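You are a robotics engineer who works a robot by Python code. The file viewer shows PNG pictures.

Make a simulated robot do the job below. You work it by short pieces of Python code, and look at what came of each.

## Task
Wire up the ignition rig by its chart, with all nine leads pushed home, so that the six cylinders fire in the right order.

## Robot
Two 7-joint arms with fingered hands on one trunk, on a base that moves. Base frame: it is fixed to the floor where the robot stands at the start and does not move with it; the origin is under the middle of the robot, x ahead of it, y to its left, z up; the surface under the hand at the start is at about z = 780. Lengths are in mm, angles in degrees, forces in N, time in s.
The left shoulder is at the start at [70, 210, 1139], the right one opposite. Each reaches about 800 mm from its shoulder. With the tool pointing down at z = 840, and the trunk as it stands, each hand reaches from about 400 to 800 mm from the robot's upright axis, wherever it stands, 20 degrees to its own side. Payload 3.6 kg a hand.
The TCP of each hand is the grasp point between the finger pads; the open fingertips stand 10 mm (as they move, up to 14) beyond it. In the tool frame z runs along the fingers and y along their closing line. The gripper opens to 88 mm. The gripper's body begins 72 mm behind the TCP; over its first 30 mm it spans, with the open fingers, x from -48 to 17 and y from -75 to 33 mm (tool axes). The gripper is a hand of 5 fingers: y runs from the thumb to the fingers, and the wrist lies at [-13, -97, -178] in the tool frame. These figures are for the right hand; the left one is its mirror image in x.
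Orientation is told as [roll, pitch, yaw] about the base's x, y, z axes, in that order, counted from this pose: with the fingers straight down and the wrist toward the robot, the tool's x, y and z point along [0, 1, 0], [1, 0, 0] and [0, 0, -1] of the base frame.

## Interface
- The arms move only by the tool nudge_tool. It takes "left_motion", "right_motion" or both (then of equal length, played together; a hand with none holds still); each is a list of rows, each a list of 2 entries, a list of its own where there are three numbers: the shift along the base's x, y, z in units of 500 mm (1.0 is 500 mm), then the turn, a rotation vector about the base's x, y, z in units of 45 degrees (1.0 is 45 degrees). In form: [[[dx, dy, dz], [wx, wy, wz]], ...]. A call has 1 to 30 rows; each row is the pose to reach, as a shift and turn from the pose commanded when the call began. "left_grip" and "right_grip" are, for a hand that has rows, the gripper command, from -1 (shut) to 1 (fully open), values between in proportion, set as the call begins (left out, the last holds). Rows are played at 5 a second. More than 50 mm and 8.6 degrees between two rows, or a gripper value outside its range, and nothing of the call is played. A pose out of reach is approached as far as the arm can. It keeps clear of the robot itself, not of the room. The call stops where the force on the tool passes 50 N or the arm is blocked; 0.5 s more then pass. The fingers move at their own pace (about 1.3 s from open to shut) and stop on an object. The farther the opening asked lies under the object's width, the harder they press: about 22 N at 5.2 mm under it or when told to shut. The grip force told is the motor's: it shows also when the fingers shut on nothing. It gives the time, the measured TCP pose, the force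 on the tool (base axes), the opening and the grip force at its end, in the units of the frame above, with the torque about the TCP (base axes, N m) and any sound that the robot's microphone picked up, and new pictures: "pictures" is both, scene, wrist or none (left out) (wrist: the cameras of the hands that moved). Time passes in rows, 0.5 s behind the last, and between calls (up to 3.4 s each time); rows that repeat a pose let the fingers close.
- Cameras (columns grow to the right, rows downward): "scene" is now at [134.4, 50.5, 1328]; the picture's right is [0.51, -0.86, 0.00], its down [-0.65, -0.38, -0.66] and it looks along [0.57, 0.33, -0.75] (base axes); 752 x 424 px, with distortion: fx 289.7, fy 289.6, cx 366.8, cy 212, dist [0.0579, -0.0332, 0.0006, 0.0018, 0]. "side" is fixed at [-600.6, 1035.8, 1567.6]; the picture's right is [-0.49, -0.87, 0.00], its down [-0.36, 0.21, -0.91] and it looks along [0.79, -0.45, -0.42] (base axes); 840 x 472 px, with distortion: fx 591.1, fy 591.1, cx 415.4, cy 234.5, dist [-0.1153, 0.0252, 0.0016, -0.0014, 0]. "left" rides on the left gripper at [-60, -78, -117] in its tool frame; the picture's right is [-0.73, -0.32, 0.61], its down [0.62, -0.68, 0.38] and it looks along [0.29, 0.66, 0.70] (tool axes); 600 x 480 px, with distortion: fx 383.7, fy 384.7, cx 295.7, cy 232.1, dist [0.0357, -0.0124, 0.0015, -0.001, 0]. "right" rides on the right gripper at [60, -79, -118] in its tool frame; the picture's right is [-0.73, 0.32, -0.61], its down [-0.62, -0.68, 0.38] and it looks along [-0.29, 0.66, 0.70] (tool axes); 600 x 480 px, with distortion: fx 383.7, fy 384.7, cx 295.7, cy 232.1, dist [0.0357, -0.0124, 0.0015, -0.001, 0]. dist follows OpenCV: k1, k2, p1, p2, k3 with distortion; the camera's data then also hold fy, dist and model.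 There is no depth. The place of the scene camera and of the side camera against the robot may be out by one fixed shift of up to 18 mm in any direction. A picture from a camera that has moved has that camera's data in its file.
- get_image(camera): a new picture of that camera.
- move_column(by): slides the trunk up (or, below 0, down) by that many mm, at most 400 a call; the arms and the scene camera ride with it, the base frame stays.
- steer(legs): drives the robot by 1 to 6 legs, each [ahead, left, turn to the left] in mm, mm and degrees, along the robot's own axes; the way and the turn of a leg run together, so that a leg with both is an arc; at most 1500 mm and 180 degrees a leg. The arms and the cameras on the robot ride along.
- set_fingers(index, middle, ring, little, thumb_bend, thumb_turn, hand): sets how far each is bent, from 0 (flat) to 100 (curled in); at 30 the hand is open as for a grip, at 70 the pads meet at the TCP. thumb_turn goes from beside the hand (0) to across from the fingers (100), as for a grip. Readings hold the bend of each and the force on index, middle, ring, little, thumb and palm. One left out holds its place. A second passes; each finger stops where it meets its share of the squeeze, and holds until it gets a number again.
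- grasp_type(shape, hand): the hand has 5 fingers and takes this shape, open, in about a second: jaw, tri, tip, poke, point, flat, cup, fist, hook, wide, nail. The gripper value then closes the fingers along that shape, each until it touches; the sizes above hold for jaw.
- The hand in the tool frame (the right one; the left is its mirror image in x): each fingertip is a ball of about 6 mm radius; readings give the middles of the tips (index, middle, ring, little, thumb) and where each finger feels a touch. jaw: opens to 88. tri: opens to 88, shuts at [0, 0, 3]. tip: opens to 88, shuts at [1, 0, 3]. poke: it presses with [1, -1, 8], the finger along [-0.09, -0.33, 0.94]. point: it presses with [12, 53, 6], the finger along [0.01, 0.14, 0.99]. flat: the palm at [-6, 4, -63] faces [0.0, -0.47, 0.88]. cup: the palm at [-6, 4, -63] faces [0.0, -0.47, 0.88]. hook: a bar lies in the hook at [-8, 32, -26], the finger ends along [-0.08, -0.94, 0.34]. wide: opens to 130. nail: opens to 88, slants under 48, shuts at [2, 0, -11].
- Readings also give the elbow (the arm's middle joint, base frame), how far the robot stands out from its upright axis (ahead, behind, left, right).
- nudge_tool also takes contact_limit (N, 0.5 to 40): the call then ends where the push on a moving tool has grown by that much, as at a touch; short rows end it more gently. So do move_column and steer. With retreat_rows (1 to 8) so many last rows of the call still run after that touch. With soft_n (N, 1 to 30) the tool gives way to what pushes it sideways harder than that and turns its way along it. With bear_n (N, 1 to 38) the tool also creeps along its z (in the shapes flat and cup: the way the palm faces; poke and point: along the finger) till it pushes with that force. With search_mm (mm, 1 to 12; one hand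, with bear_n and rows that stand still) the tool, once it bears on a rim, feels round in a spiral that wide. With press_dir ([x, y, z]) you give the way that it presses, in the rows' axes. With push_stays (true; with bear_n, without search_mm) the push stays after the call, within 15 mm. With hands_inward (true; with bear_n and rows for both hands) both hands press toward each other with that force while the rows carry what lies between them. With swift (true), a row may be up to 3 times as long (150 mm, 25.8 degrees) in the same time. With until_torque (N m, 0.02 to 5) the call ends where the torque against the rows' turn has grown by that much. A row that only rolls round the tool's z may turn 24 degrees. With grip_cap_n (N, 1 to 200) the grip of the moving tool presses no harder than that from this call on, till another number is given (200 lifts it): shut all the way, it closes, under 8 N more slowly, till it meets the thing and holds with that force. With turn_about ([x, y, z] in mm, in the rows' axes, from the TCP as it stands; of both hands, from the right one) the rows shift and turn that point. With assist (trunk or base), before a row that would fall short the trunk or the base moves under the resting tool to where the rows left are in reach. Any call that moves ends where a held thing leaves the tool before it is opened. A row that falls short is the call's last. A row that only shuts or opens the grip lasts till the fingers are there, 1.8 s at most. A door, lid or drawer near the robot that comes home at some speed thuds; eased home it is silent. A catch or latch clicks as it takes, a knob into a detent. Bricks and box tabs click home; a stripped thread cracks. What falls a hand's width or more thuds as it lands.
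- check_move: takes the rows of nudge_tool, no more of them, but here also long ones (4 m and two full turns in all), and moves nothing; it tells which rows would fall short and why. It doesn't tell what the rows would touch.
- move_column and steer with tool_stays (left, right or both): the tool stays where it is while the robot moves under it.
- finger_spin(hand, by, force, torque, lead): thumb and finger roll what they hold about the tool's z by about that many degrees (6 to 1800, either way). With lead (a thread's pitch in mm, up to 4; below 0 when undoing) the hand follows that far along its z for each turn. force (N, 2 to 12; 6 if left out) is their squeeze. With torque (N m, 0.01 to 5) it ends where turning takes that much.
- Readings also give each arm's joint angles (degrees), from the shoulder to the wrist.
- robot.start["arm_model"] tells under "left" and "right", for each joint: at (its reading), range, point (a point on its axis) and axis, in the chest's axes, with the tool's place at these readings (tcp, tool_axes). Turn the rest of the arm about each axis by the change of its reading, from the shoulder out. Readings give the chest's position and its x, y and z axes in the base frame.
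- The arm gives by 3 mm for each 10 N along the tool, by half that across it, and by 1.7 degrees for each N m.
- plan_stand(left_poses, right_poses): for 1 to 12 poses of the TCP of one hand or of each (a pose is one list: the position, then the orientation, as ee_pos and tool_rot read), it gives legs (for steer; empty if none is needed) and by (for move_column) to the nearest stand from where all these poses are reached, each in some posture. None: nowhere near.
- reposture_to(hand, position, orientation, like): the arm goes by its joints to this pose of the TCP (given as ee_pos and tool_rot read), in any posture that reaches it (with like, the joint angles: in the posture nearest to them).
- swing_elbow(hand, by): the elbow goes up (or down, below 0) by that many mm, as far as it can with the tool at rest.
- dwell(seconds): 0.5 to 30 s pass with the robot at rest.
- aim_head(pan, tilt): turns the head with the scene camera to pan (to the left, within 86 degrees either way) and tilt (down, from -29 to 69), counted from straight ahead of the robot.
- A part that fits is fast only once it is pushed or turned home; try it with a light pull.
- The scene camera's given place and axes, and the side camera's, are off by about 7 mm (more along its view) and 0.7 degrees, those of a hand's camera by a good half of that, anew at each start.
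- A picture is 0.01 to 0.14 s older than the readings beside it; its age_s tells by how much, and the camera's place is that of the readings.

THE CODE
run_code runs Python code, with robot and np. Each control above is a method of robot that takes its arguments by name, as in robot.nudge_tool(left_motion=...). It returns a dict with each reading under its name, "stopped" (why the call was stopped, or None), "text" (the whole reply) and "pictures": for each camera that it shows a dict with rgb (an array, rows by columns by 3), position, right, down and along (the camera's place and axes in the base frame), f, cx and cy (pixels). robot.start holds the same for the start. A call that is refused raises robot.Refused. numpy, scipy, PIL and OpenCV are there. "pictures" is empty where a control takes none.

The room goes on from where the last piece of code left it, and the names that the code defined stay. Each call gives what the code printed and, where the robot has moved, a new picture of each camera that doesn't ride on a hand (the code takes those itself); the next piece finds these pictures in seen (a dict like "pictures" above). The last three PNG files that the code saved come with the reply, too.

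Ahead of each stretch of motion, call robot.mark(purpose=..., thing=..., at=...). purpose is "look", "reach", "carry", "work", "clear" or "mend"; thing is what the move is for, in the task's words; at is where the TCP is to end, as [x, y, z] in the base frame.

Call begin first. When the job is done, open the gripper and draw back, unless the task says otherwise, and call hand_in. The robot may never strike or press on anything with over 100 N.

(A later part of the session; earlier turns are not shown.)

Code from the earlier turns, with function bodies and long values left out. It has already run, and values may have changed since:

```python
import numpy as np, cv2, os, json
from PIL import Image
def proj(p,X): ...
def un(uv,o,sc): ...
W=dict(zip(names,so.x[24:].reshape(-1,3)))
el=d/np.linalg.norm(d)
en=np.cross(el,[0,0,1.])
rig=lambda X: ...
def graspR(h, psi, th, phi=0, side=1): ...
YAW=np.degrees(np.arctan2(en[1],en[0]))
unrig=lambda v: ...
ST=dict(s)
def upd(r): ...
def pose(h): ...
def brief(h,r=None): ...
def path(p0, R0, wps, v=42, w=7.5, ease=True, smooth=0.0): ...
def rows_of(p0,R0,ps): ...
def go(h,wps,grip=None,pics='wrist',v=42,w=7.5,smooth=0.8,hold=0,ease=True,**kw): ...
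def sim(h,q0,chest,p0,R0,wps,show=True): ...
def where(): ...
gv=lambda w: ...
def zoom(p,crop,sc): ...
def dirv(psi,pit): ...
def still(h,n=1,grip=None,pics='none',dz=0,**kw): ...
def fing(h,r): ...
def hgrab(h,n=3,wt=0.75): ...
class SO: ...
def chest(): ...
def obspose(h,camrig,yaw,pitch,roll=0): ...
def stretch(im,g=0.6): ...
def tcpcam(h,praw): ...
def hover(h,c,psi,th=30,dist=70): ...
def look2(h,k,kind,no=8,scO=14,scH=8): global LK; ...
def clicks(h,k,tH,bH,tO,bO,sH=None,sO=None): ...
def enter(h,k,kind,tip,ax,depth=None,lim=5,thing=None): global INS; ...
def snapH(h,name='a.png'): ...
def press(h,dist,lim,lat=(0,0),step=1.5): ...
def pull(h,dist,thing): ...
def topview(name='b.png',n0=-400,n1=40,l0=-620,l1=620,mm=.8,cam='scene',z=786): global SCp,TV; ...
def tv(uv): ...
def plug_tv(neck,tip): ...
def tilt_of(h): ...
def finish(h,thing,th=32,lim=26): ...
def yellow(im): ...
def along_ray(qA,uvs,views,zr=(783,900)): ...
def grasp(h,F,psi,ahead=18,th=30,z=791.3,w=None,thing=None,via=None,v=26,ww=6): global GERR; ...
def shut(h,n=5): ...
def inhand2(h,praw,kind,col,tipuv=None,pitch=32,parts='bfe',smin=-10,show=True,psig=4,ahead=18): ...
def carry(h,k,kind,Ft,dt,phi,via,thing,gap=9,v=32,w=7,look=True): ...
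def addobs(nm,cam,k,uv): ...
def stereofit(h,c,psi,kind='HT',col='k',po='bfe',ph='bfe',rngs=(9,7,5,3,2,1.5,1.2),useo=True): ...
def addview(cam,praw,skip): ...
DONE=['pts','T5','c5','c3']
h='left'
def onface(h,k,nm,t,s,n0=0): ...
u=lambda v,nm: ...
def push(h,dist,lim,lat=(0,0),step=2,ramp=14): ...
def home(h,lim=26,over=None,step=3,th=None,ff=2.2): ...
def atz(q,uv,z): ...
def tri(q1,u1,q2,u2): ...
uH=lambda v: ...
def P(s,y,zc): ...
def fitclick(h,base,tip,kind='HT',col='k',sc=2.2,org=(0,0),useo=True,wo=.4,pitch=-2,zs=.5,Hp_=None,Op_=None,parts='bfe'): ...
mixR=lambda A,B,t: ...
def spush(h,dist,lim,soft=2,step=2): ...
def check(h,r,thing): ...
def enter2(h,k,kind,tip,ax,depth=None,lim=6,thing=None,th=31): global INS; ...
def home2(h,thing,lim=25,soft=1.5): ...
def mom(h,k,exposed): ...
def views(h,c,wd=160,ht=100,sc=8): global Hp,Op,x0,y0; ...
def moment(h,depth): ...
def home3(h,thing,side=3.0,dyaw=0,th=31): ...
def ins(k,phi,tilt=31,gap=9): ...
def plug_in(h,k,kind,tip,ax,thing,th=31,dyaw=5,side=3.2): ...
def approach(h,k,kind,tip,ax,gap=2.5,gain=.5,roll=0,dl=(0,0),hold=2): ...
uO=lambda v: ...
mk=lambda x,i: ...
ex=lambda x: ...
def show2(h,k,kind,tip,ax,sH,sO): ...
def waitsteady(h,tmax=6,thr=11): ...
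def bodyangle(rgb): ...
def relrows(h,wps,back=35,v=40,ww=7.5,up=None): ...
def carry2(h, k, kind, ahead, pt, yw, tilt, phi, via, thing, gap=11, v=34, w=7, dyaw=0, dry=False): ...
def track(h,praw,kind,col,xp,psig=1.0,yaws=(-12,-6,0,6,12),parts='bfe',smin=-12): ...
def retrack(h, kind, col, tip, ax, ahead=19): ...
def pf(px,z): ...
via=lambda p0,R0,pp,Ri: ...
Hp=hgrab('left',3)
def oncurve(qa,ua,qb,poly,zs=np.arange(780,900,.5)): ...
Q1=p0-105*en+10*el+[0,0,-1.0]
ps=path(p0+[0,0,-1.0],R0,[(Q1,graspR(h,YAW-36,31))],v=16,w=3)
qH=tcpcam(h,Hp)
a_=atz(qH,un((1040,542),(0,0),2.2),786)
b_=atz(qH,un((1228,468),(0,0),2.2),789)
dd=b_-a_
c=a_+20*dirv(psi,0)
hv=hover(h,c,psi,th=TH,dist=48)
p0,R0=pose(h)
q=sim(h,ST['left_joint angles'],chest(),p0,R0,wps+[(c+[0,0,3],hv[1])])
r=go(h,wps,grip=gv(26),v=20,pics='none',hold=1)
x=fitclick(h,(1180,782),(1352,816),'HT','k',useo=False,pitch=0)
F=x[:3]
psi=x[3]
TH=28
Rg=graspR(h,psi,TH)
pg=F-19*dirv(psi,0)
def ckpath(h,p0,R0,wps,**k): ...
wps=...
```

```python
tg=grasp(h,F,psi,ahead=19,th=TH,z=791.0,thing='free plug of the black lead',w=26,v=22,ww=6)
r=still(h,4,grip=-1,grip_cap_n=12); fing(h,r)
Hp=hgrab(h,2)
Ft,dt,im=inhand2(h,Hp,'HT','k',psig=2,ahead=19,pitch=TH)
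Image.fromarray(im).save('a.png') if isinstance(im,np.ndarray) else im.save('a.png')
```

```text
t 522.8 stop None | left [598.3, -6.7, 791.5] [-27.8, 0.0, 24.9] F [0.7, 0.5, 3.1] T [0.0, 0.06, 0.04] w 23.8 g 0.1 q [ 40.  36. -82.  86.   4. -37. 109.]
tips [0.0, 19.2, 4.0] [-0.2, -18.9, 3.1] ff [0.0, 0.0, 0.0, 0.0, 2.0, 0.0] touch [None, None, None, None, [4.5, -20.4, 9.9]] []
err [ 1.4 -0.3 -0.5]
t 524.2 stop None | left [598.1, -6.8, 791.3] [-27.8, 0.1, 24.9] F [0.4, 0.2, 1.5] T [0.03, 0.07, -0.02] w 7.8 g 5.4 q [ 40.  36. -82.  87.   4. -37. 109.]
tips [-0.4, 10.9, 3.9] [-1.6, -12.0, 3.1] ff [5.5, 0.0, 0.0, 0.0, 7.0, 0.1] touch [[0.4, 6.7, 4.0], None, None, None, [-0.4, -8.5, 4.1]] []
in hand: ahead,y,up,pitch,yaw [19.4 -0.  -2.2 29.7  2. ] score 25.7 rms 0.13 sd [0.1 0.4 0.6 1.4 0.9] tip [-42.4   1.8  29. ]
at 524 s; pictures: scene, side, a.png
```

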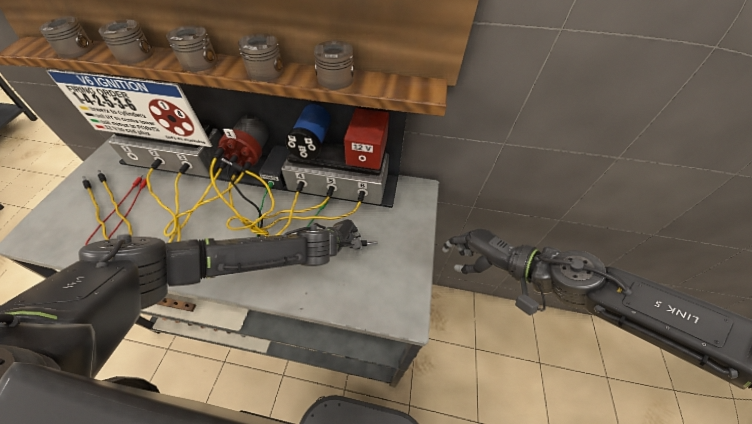

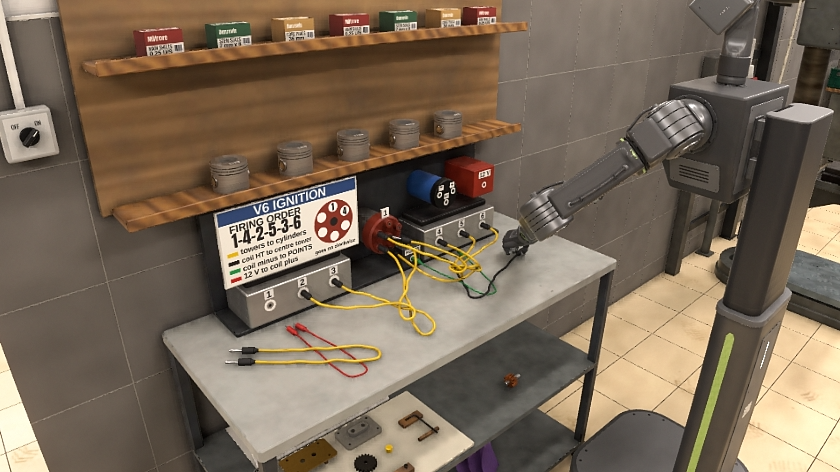

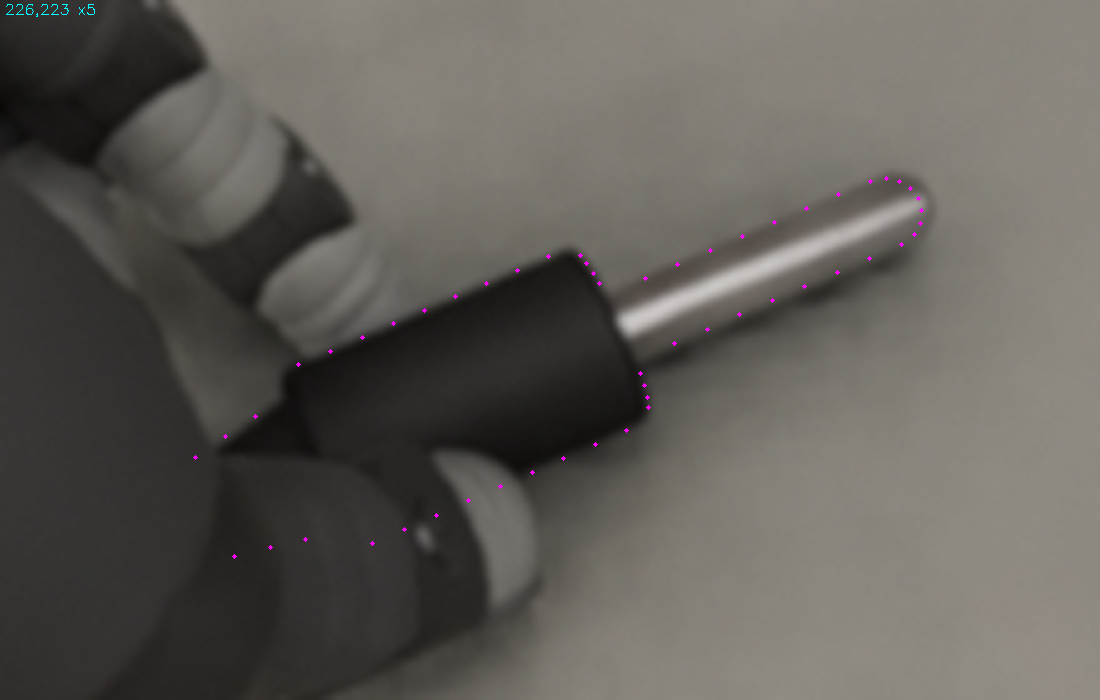

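```python
def look3(h,k,kind,no=3,scO=12,scH=7,nh=1):
    o='left' if h=='right' else 'right'; Op=hgrab(o,no); Hp=hgrab(h,nh); out={}
    for nm,hh,p,sc,sz in (('H',h,Hp,scH,(190,130)),('O',o,Op,scO,(110,70))):
        q=tcpcam(hh,p); c=proj(q,W[k]-(22 if kind=='HT' else 14)*en)[0]; x0=int(np.clip(c[0]-sz[0]/2,0,600-sz[0])); y0=int(np.clip(c[1]-sz[1]/2,0,480-sz[1]))
        im=zoom(p,(x0,y0,x0+sz[0],y0+sz[1]),sc); im=stretch(im,.7)
        out[nm]=(p,(x0,y0),sc); Image.fromarray(im).save(nm+'.png')
    global LK; LK=out; return Hp,Op
look2_old=look2; look2=look3
ph=32
via=lambda p0,R0,pp,Ri:[(p0+[0,0,22]-8*en+5*el,R0),(unrig([-185,-345,855]),graspR(h,psi+5,29,-10)),(unrig([-180,-265,930]),graspR(h,YAW-40,28,-ph)),(unrig([-125,-212,945]),graspR(h,YAW-12,27,-ph))]
carry2(h,'HT','HT',19.4,10,0,26,ph,via,'black lead to coil HT',gap=10);
```

```text
t 528.3 stop None | left [640.9, 173.7, 941.4] [-26.2, 31.8, 101.7] F [0.1, 0.3, 0.4] T [0.0, -0.02, -0.03] w 10.1 g 6.2 q [ 57.  48. -70.  89.  49. -74. 147.]
tips [0.2, 9.9, 2.7] [0.2, -11.8, 3.1] ff [5.4, 0.0, 0.0, 0.0, 5.4, 0.0] touch [[-0.6, 7.8, 2.0], None, None, None, [0.6, -6.9, 3.0]] []
at 528 s; pictures: scene, side, H.png, O.png
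```

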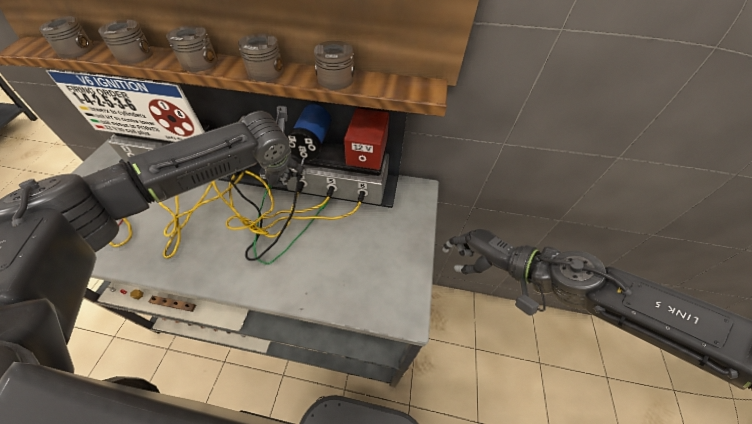

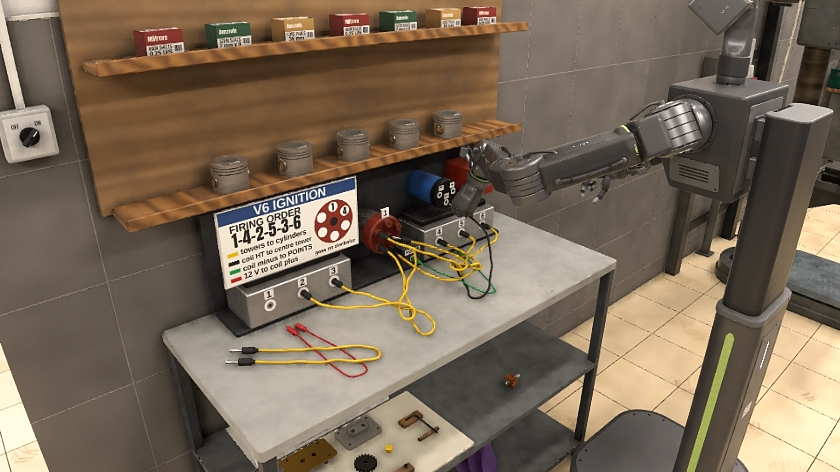

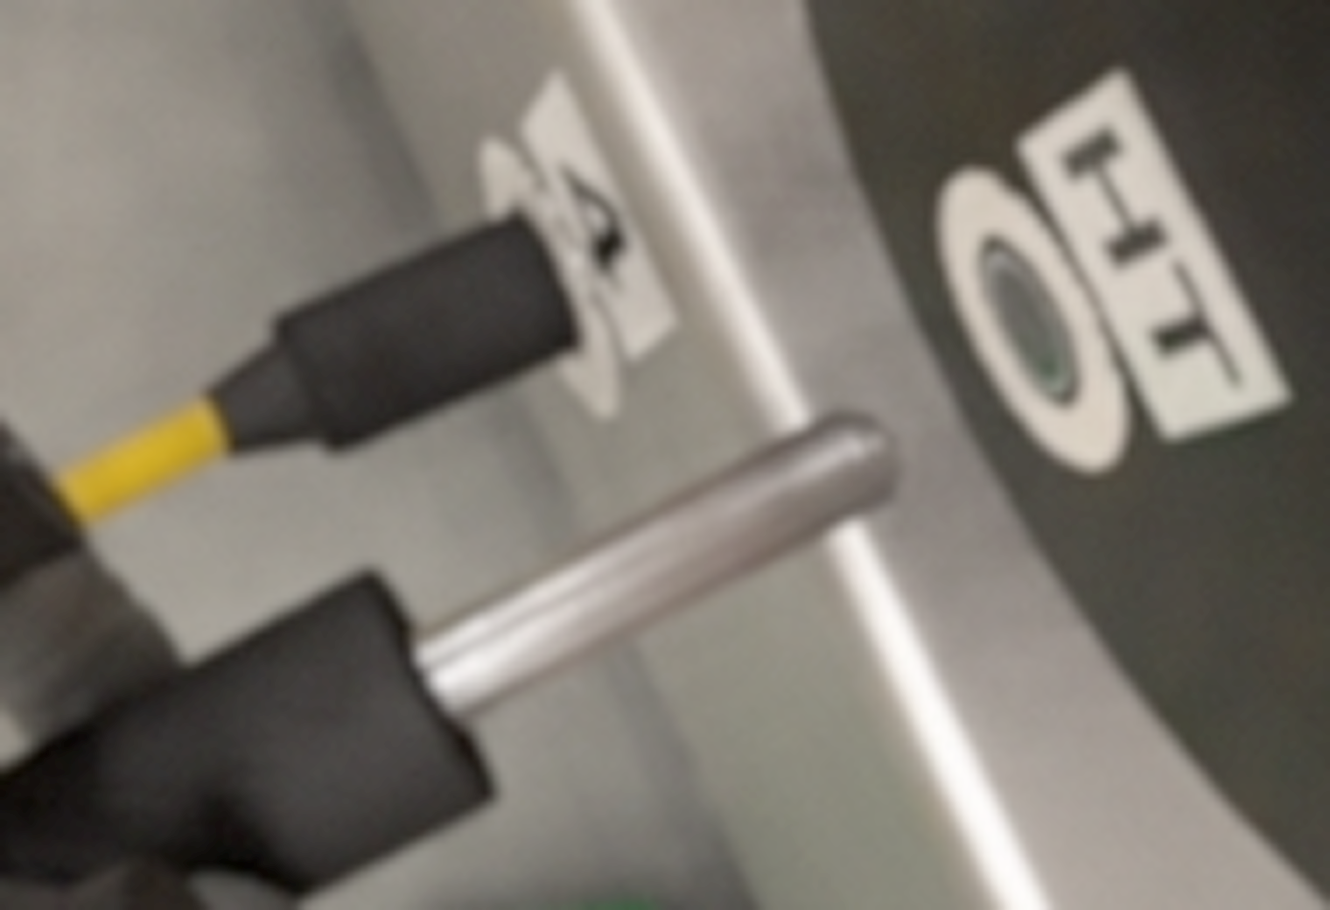

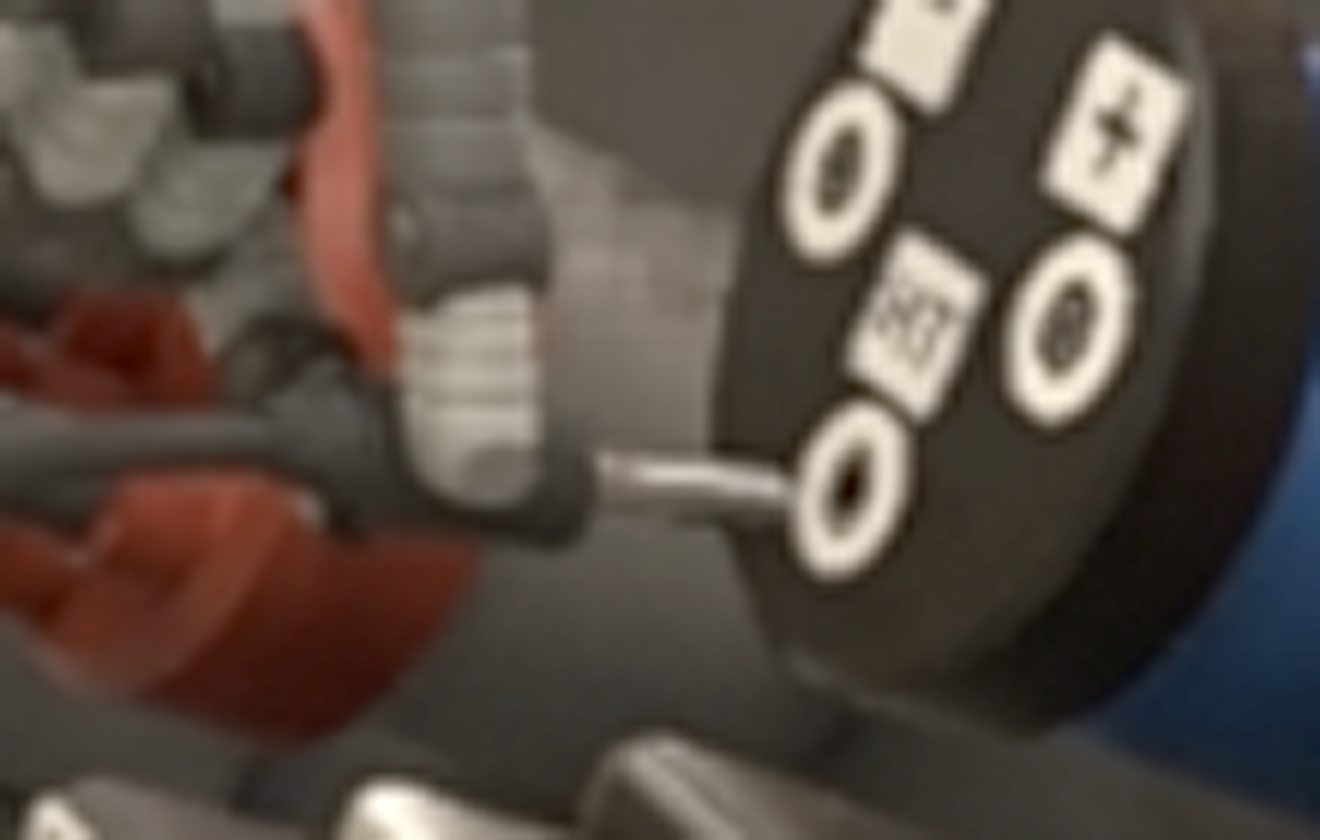

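```python
tip,ax=clicks(h,'HT',(897,445),(440,688),(792,498),(265,440),sH=(1028,320),sO=(850,488))
robot.mark(purpose='carry',thing='black lead to coil HT',at=(pose(h)[0]+W['HT']-3*en-tip).tolist())
approach(h,'HT','HT',tip,ax,gap=3.0,gain=0,dl=(0,0),hold=1);
```

```text
anchor shifts [0.1 0.4 0. ] [-1.8  1.  -1.5] | tip-socket [-9.1 -3.5 -2.8] axis l,z [ 4.7 11.4] obs px resid [-0. -0.]
tool tip [-47.6  -2.9  15.6] pitch 14.0 yaw -2.2
t 529.4 stop None | left [646.6, 177.4, 943.4] [-26.2, 31.9, 101.7] F [-0.7, 0.2, -0.2] T [-0.01, 0.01, -0.03] w 9.5 g 5.1 q [ 58.  48. -69.  87.  50. -74. 146.]
tips [0.9, 11.1, 3.3] [0.2, -11.8, 3.1] ff [5.5, 0.0, 0.1, 0.0, 5.4, 0.0] touch [[0.3, 7.3, 3.0], None, None, None, [0.5, -8.2, 2.9]] []
tracking [ 0.3 -1.  -0.8]
at 529 s; pictures: scene, side, H.png, O.png
```

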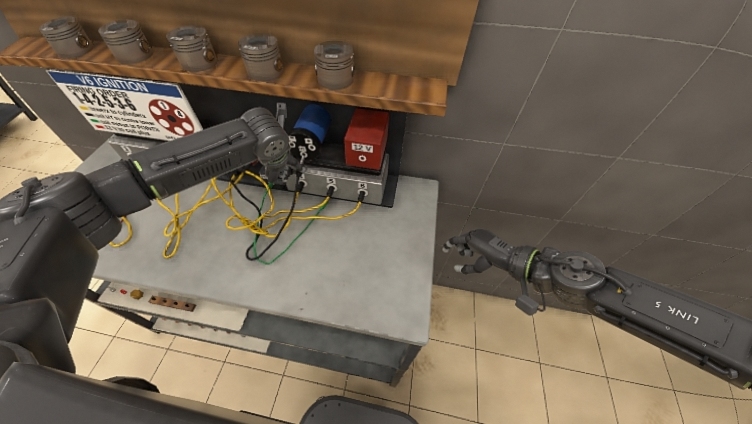

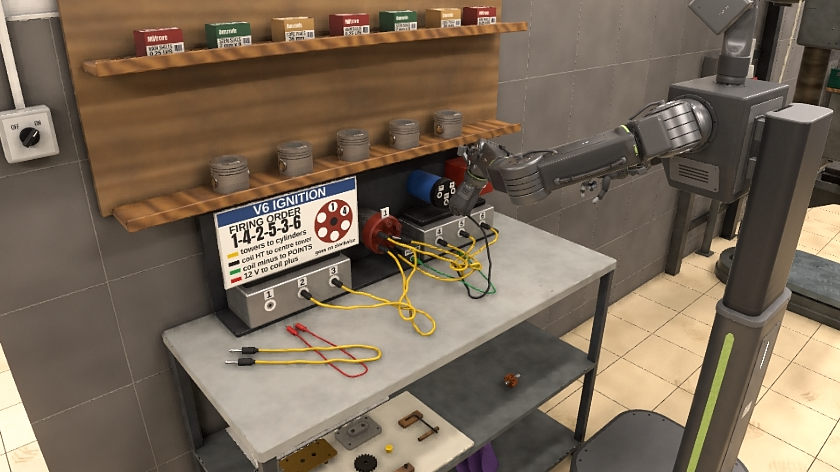

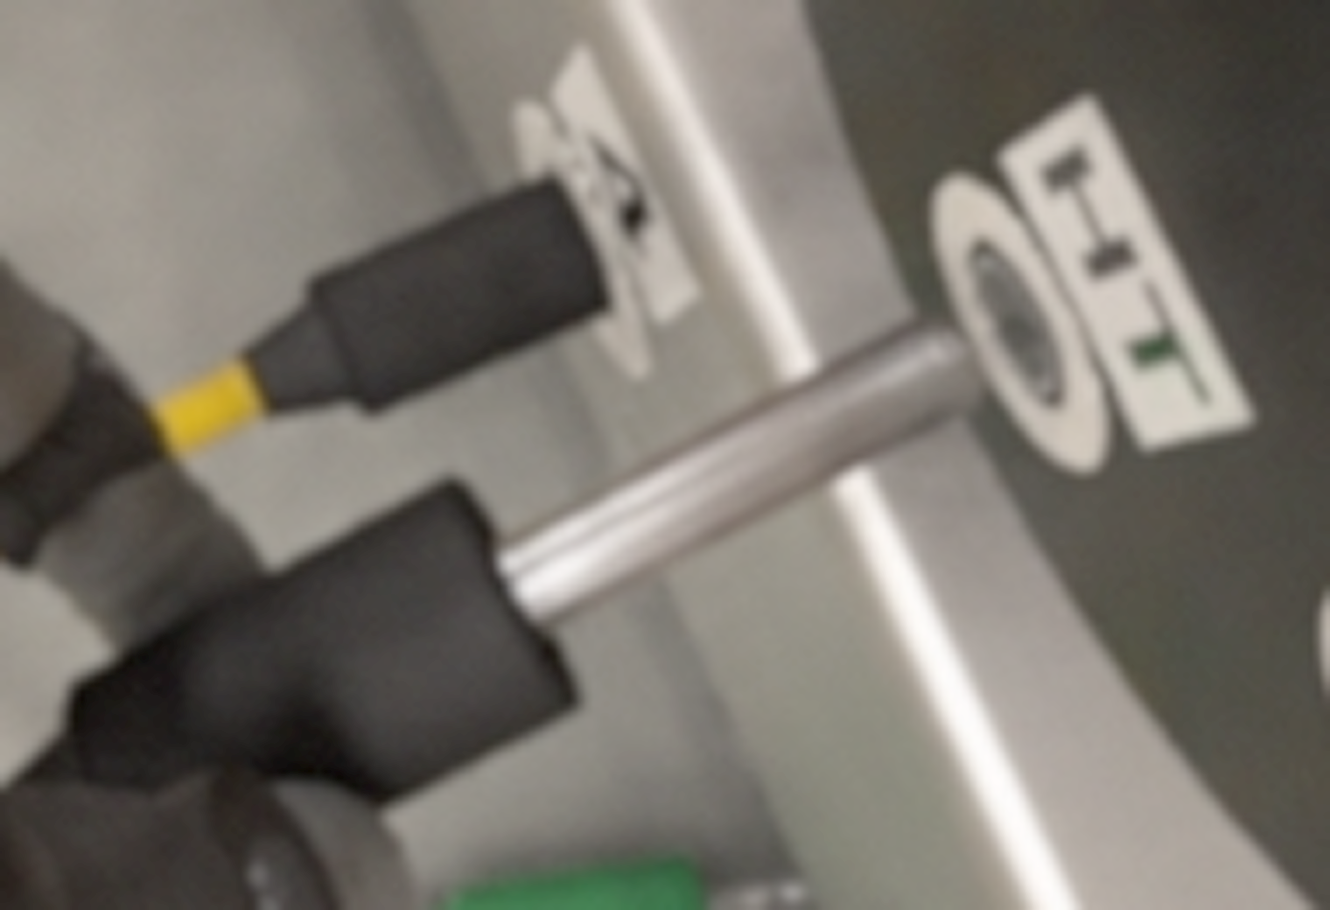

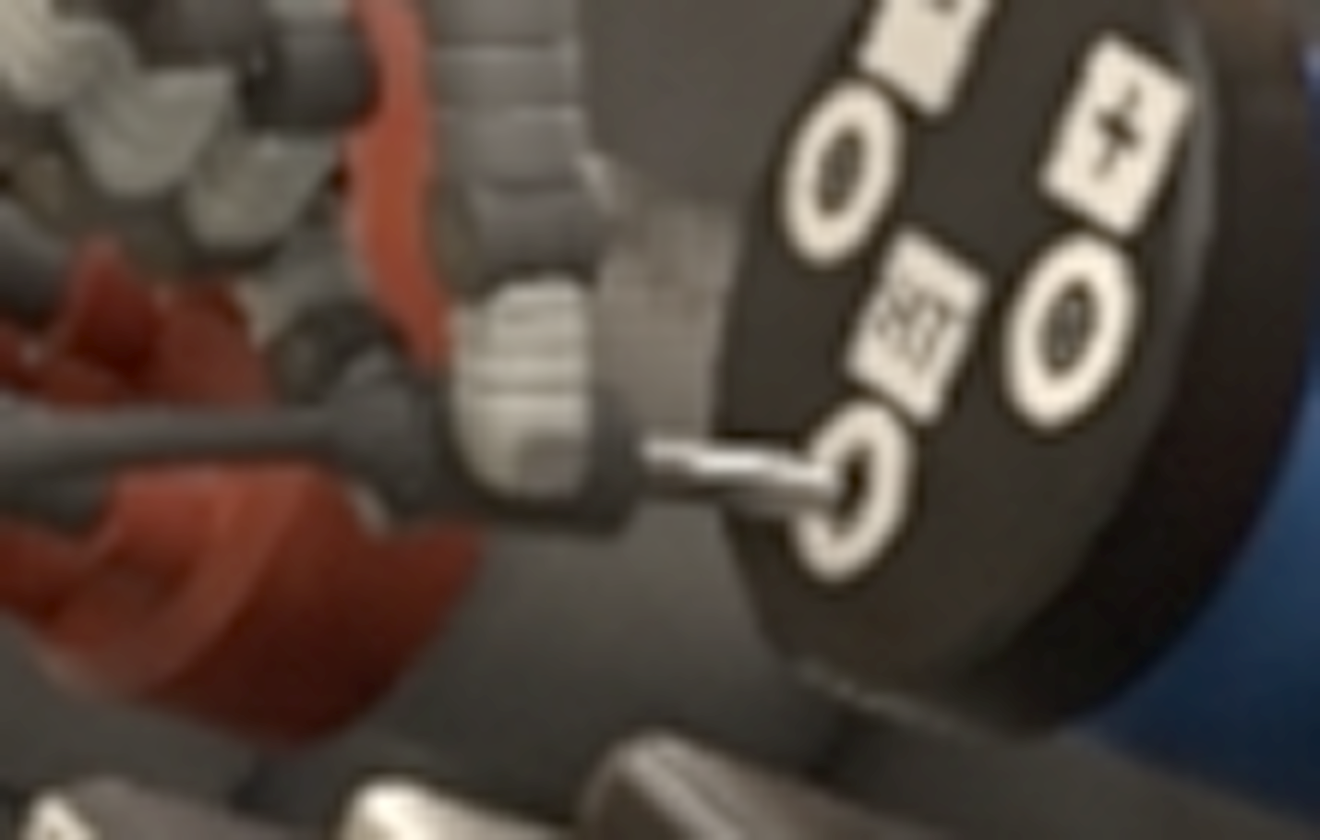

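```python
tip,ax=clicks(h,'HT',(982,352),(525,592),(840,488),(315,432),sH=(1017,323),sO=(850,488))
r=enter2(h,'HT','HT',tip,ax,thing='black lead into coil HT',lim=5,th=33)
snapH(h)
```

```text
anchor shifts [0.4 0.6 0.1] [-1.9  1.  -1.5] | tip-socket [-2.4 -0.7 -0.5] axis l,z [ 4.4 11.8] obs px resid [-0.4 -0. ]
tool tip [-47.7  -3.   15.3] pitch 13.8 yaw -2.6
t 532.7 stop stopped in row 11 (left hand): the force on the tool changed by as much as was asked; the commanded pose now lies on the row's line, as far along as the tool got | left [657.9, 185.4, 954.4] [-31.9, 31.7, 102.0] F [-2.5, -1.0, -0.2] T [0.0, 0.0, 0.0] w 8.3 g 11.7 q [ 57.  48. -68.  88.  45. -72. 150.]
tips [-0.5, 11.6, 3.9] [-0.6, -10.4, 1.7] ff [11.1, 0.0, 0.0, 0.0, 10.7, 0.1] touch [[-0.2, 8.5, 3.1], None, None, None, [-1.6, -7.7, 2.1]] []
depth 11.5 to home [18.5 -0.8  0.4] F rig [-2.6 -0.5 -0.2] tilt 32
at 533 s; pictures: scene, side, a.png
```

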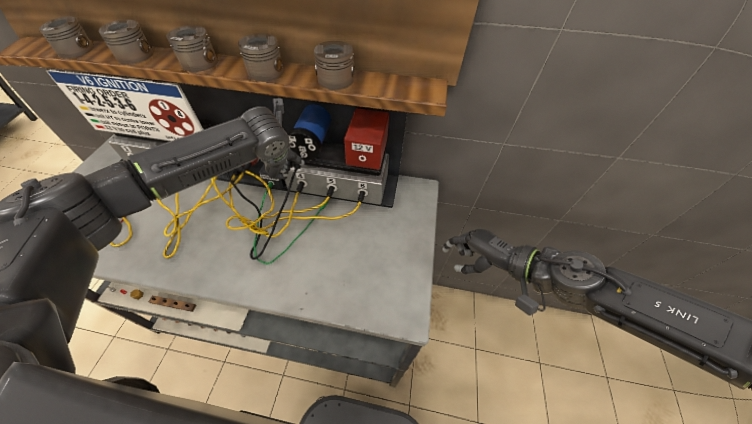

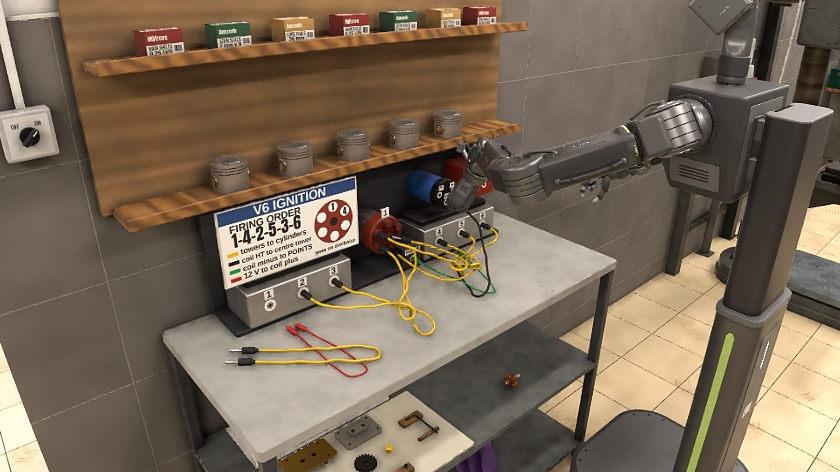

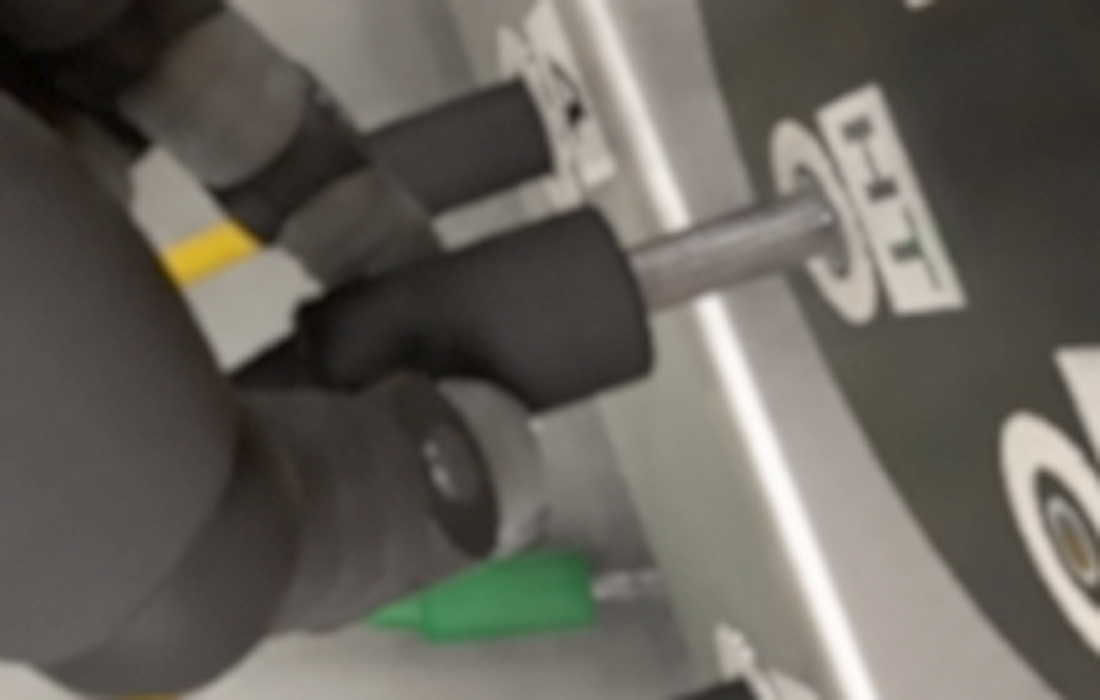

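```python
def firm(h,n=1):
    r=upd(robot.nudge_tool(**{h+'_motion':[[[0,0,0],[0,0,0]]]*n,h+'_grip':-1},grip_cap_n=200)); brief(h); fing(h,r); return r
firm(h)
r=home3(h,'black lead at coil HT',dyaw=4,side=2.8,th=33)
```

```text
t 533.4 stop None | left [657.9, 185.3, 954.6] [-31.8, 31.7, 101.6] F [-2.3, -0.8, -1.1] T [0.0, 0.03, -0.06] w 6.8 g 21.4 q [ 58.  48. -68.  88.  45. -72. 150.]
tips [-0.8, 10.0, 3.7] [-0.6, -10.4, 1.7] ff [20.4, 0.1, 0.0, 0.0, 20.0, 0.0] touch [[-1.0, 8.3, 3.2], None, None, None, [-1.8, -6.9, 3.6]] []
  F rig [-2.4 -0.3 -1.1] M [0.004, -0.025, -0.04] lever 44 dF [ 0.  -0.9  0.6]
t 535.2 stop None | left [669.0, 185.1, 955.9] [-29.9, 31.6, 106.7] F [-13.7, -1.3, -3.4] T [-0.02, 0.09, 0.02] w 6.2 g 21.7 q [ 59.  44. -68.  83.  46. -75. 151.]
tips [0.4, 11.1, 3.6] [2.2, -9.2, 2.3] ff [22.7, 0.1, 0.0, 0.1, 19.9, 0.1] touch [[-0.3, 8.7, 4.0], None, None, None, [2.2, -6.4, 1.6]] []
to home 7.7
  F rig [-13.7   1.5  -3.4] M [-0.007, -0.091, -0.037] lever 38 dF [ 0.  -1.   2.4]
t 537.3 stop None | left [683.1, 188.3, 956.4] [-29.8, 31.7, 106.8] F [-20.1, -4.2, -1.3] T [-0.05, 0.14, 0.12] w 6.8 g 21.8 q [ 60.  41. -68.  78.  46. -74. 149.]
tips [-0.3, 12.0, 4.3] [4.7, -9.3, 1.0] ff [23.3, 0.0, 0.0, 0.0, 22.2, 0.0] touch [[0.3, 9.2, 4.2], None, None, None, [3.5, -5.0, 1.6]] [('heard', 'snap')]
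to home [-6.7  1.5 -1.6] F rig [-20.5  -0.1  -1.3] HEARD snap
  F rig [-20.5  -0.1  -1.3] M [-0.021, 0.016, 0.126] lever 28 dF [ 0.   4.5 -0.6]
t 538.8 stop None | left [678.8, 187.4, 955.4] [-30.5, 31.7, 106.4] F [5.3, 1.8, -1.0] T [-0.04, -0.01, 0.01] w 6.7 g 21.7 q [ 59.  43. -67.  82.  45. -75. 151.]
tips [-0.8, 10.7, 4.0] [0.8, -9.4, 2.4] ff [20.7, 0.0, 0.1, 0.1, 19.4, 0.0] touch [[-1.2, 8.6, 3.9], None, None, None, [1.0, -6.3, 1.6]] []
moved [-4.4 -0.  -1. ] F rig [ 5.6  0.7 -1. ]
at 539 s; pictures: scene, side, a.png
```

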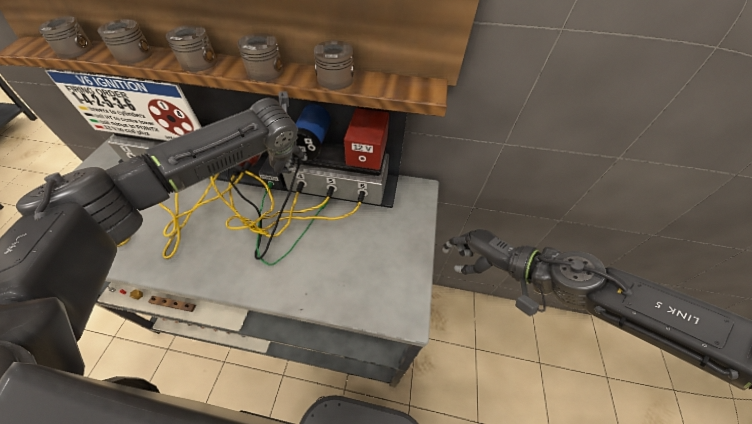

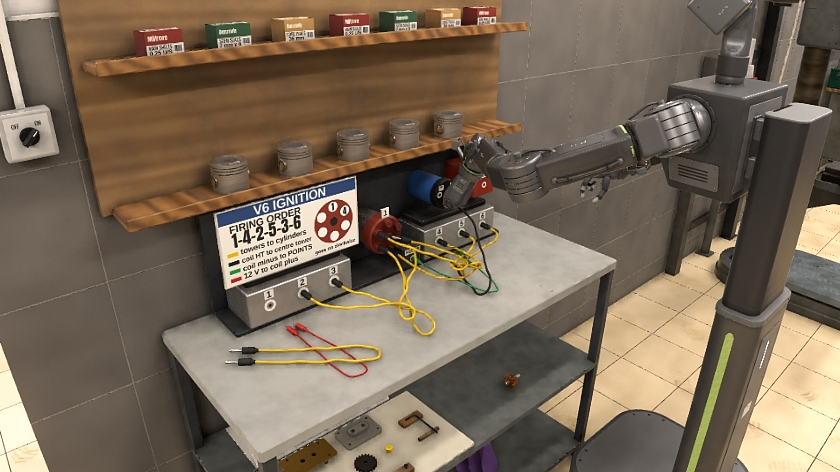

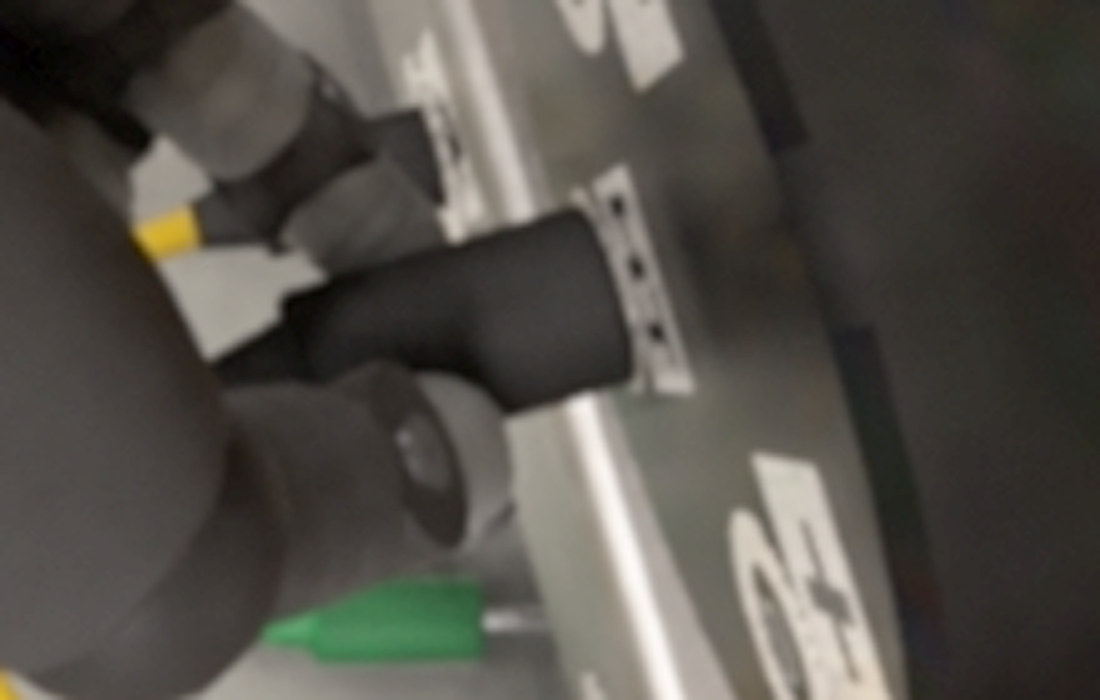

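```python
DONE.append('HT')
where()
print('right tcp',rig(pose('right')[0]),ST['right_tool_rot'],ST['right_joint angles'])
pL,RL=obspose('left',[-320,-474+190,1095],-45,25,-20); print('left obs tcp',rig(pL))
Op=hgrab('right',4); Image.fromarray(zoom(Op,(20,20,290,290),5)).save('b.png')
topview('c.png',-330,30,-450,130,.4)
```

```text
robot rig [-664.3 -473.5 1275.7] hd -0.3
right tcp [-215.  -591.9  932.8] [19.8, -24.6, 56.0] [51.6, 62.3, -87.7, 108.7, -43.0, 9.3, 120.0]
left obs tcp [-219.1 -362.4 1009.4]
at 539 s; pictures: b.png, c.png
```

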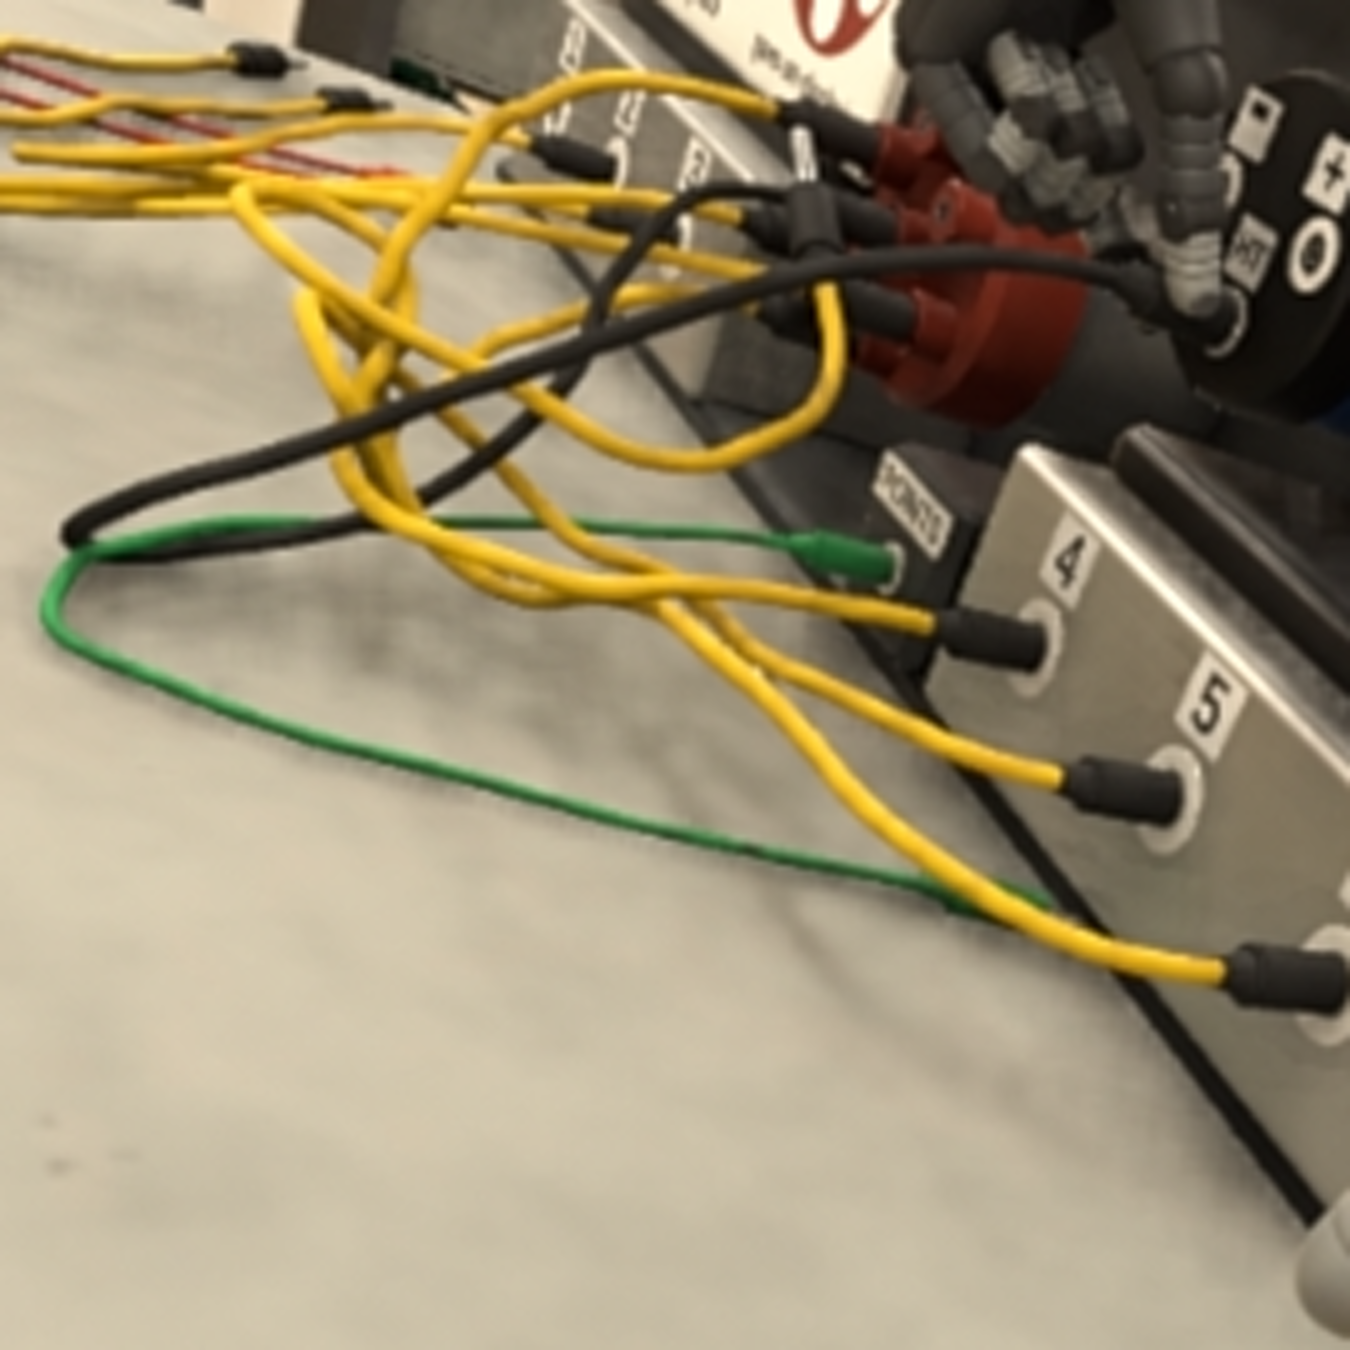

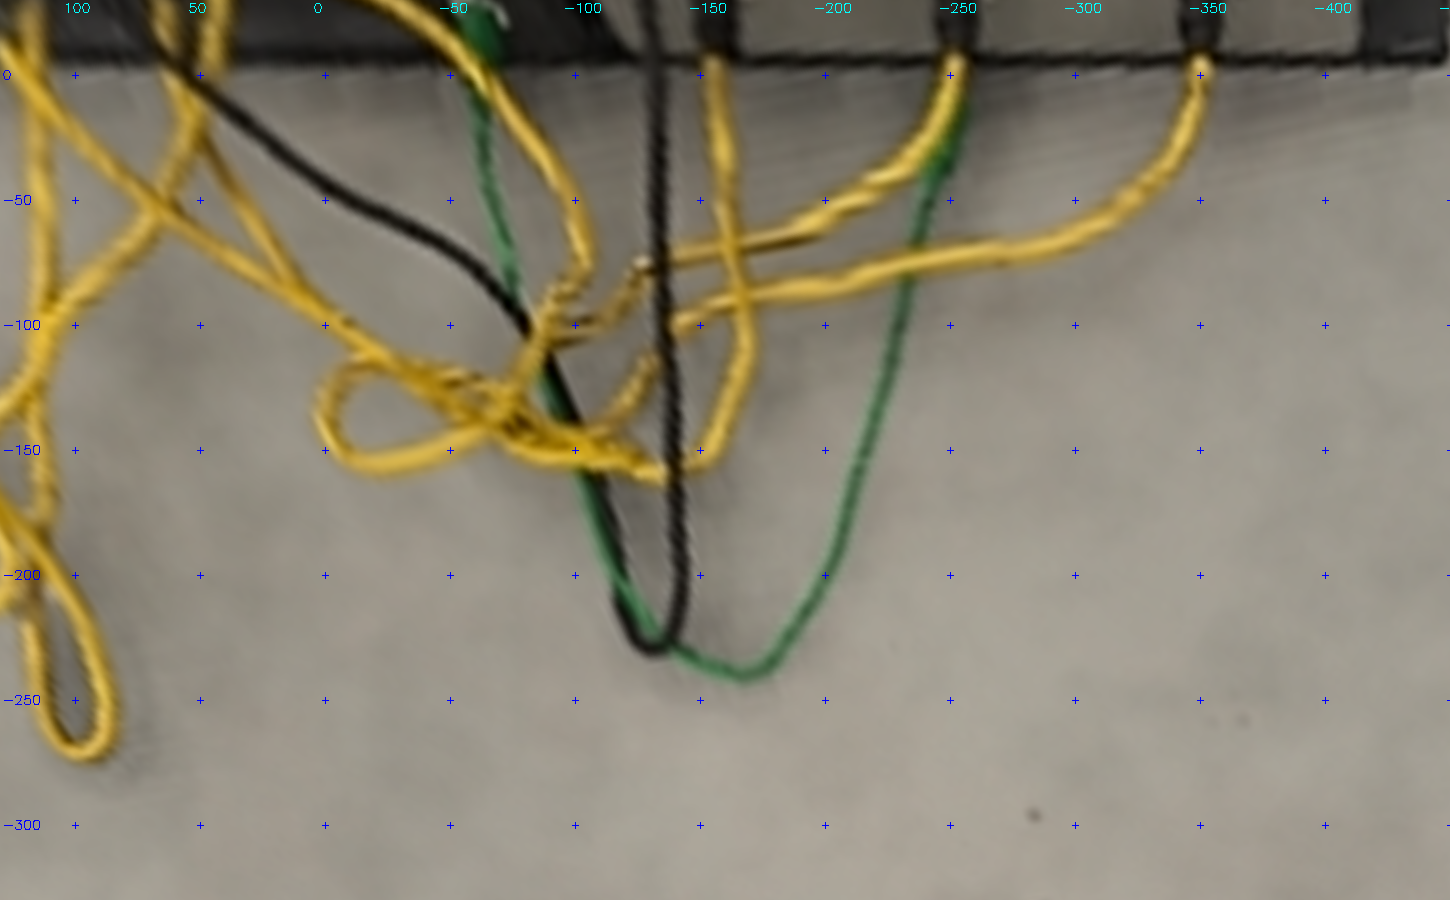

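```python
pL,RL=obspose('left',[-320,-474+190,1050],-45,25,-20)
p0,R0=pose('left'); wL=[(unrig([-130,-215,1000]),mixR(R0,RL,.25)),(unrig([-200,-300,985]),mixR(R0,RL,.7)),(pL,RL)]
rowsL=relrows('left',wL,back=30)
sim('left',ST['left_joint angles'],chest(),p0,R0,[(p0-30*R0[:,2],R0)]+wL)
DL=714
RR=graspR('right',YAW+88,35,-20); pR=unrig([-125,-85-DL,1005]); p1,R1=pose('right')
sim('right',ST['right_joint angles'],chest(),p1,R1,[(pR,RR)])
def fitrows(h,wps,n):
    p0,R0=pose(h)
    for v in np.geomspace(45,3,200):
        ps=path(p0,R0,wps,v=v,w=v*7.5/42,smooth=.7)
        if len(ps)>=n: break
    assert len(ps)==n,(len(ps),n); return rows_of(p0,R0,ps)
rowsR=fitrows('right',[(pR,RR)],len(rowsL))
print(len(rowsL),robot.check_move(left_motion=rowsL,right_motion=rowsR)['text'][:300])
```

```text
[ -35.1 -192.   977.4] err 0.0 worst 0.0 margin 7 [ 63.  49. -73.  87.  50. -74. 153.] elbow [272. 421. -91.]
[-130. -215. 1000.] err 0.0 worst 0.0 margin 5 [ 52.  63. -67. 118.  39. -76. 156.] elbow [205. 469. -90.]
[-200. -300.  985.] err 0.0 worst 0.0 margin 29 [ 36.  73. -66. 115. 103.  -9. -10.] elbow [147. 493. -86.]
[-219.1 -362.4  964.4] err 0.0 worst 0.0 margin 31 [ 23.  59. -48. 113.  95. -26. -25.] elbow [ 156.  459. -156.]
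[-125. -799. 1005.] err 0.0 worst 0.0 margin 43 [ 62.  79. -90. 101.  12.   5. 101.] elbow [ 143. -508.  -40.]
25 every row is in reach
left fingertips at the last pose, as now bent (base frame): [[519.0, -17.0, 967.0], [507.0, 22.0, 1005.0], [514.0, 36.0, 1004.0], [519.0, 45.0, 1005.0], [505.0, -5.0, 959.0]]
right fingertips at the last pose, as now bent (base frame): [[713.0, -412.0, 1011.0], [685.0, -448.0,
at 539 s; pictures: scene, side
```

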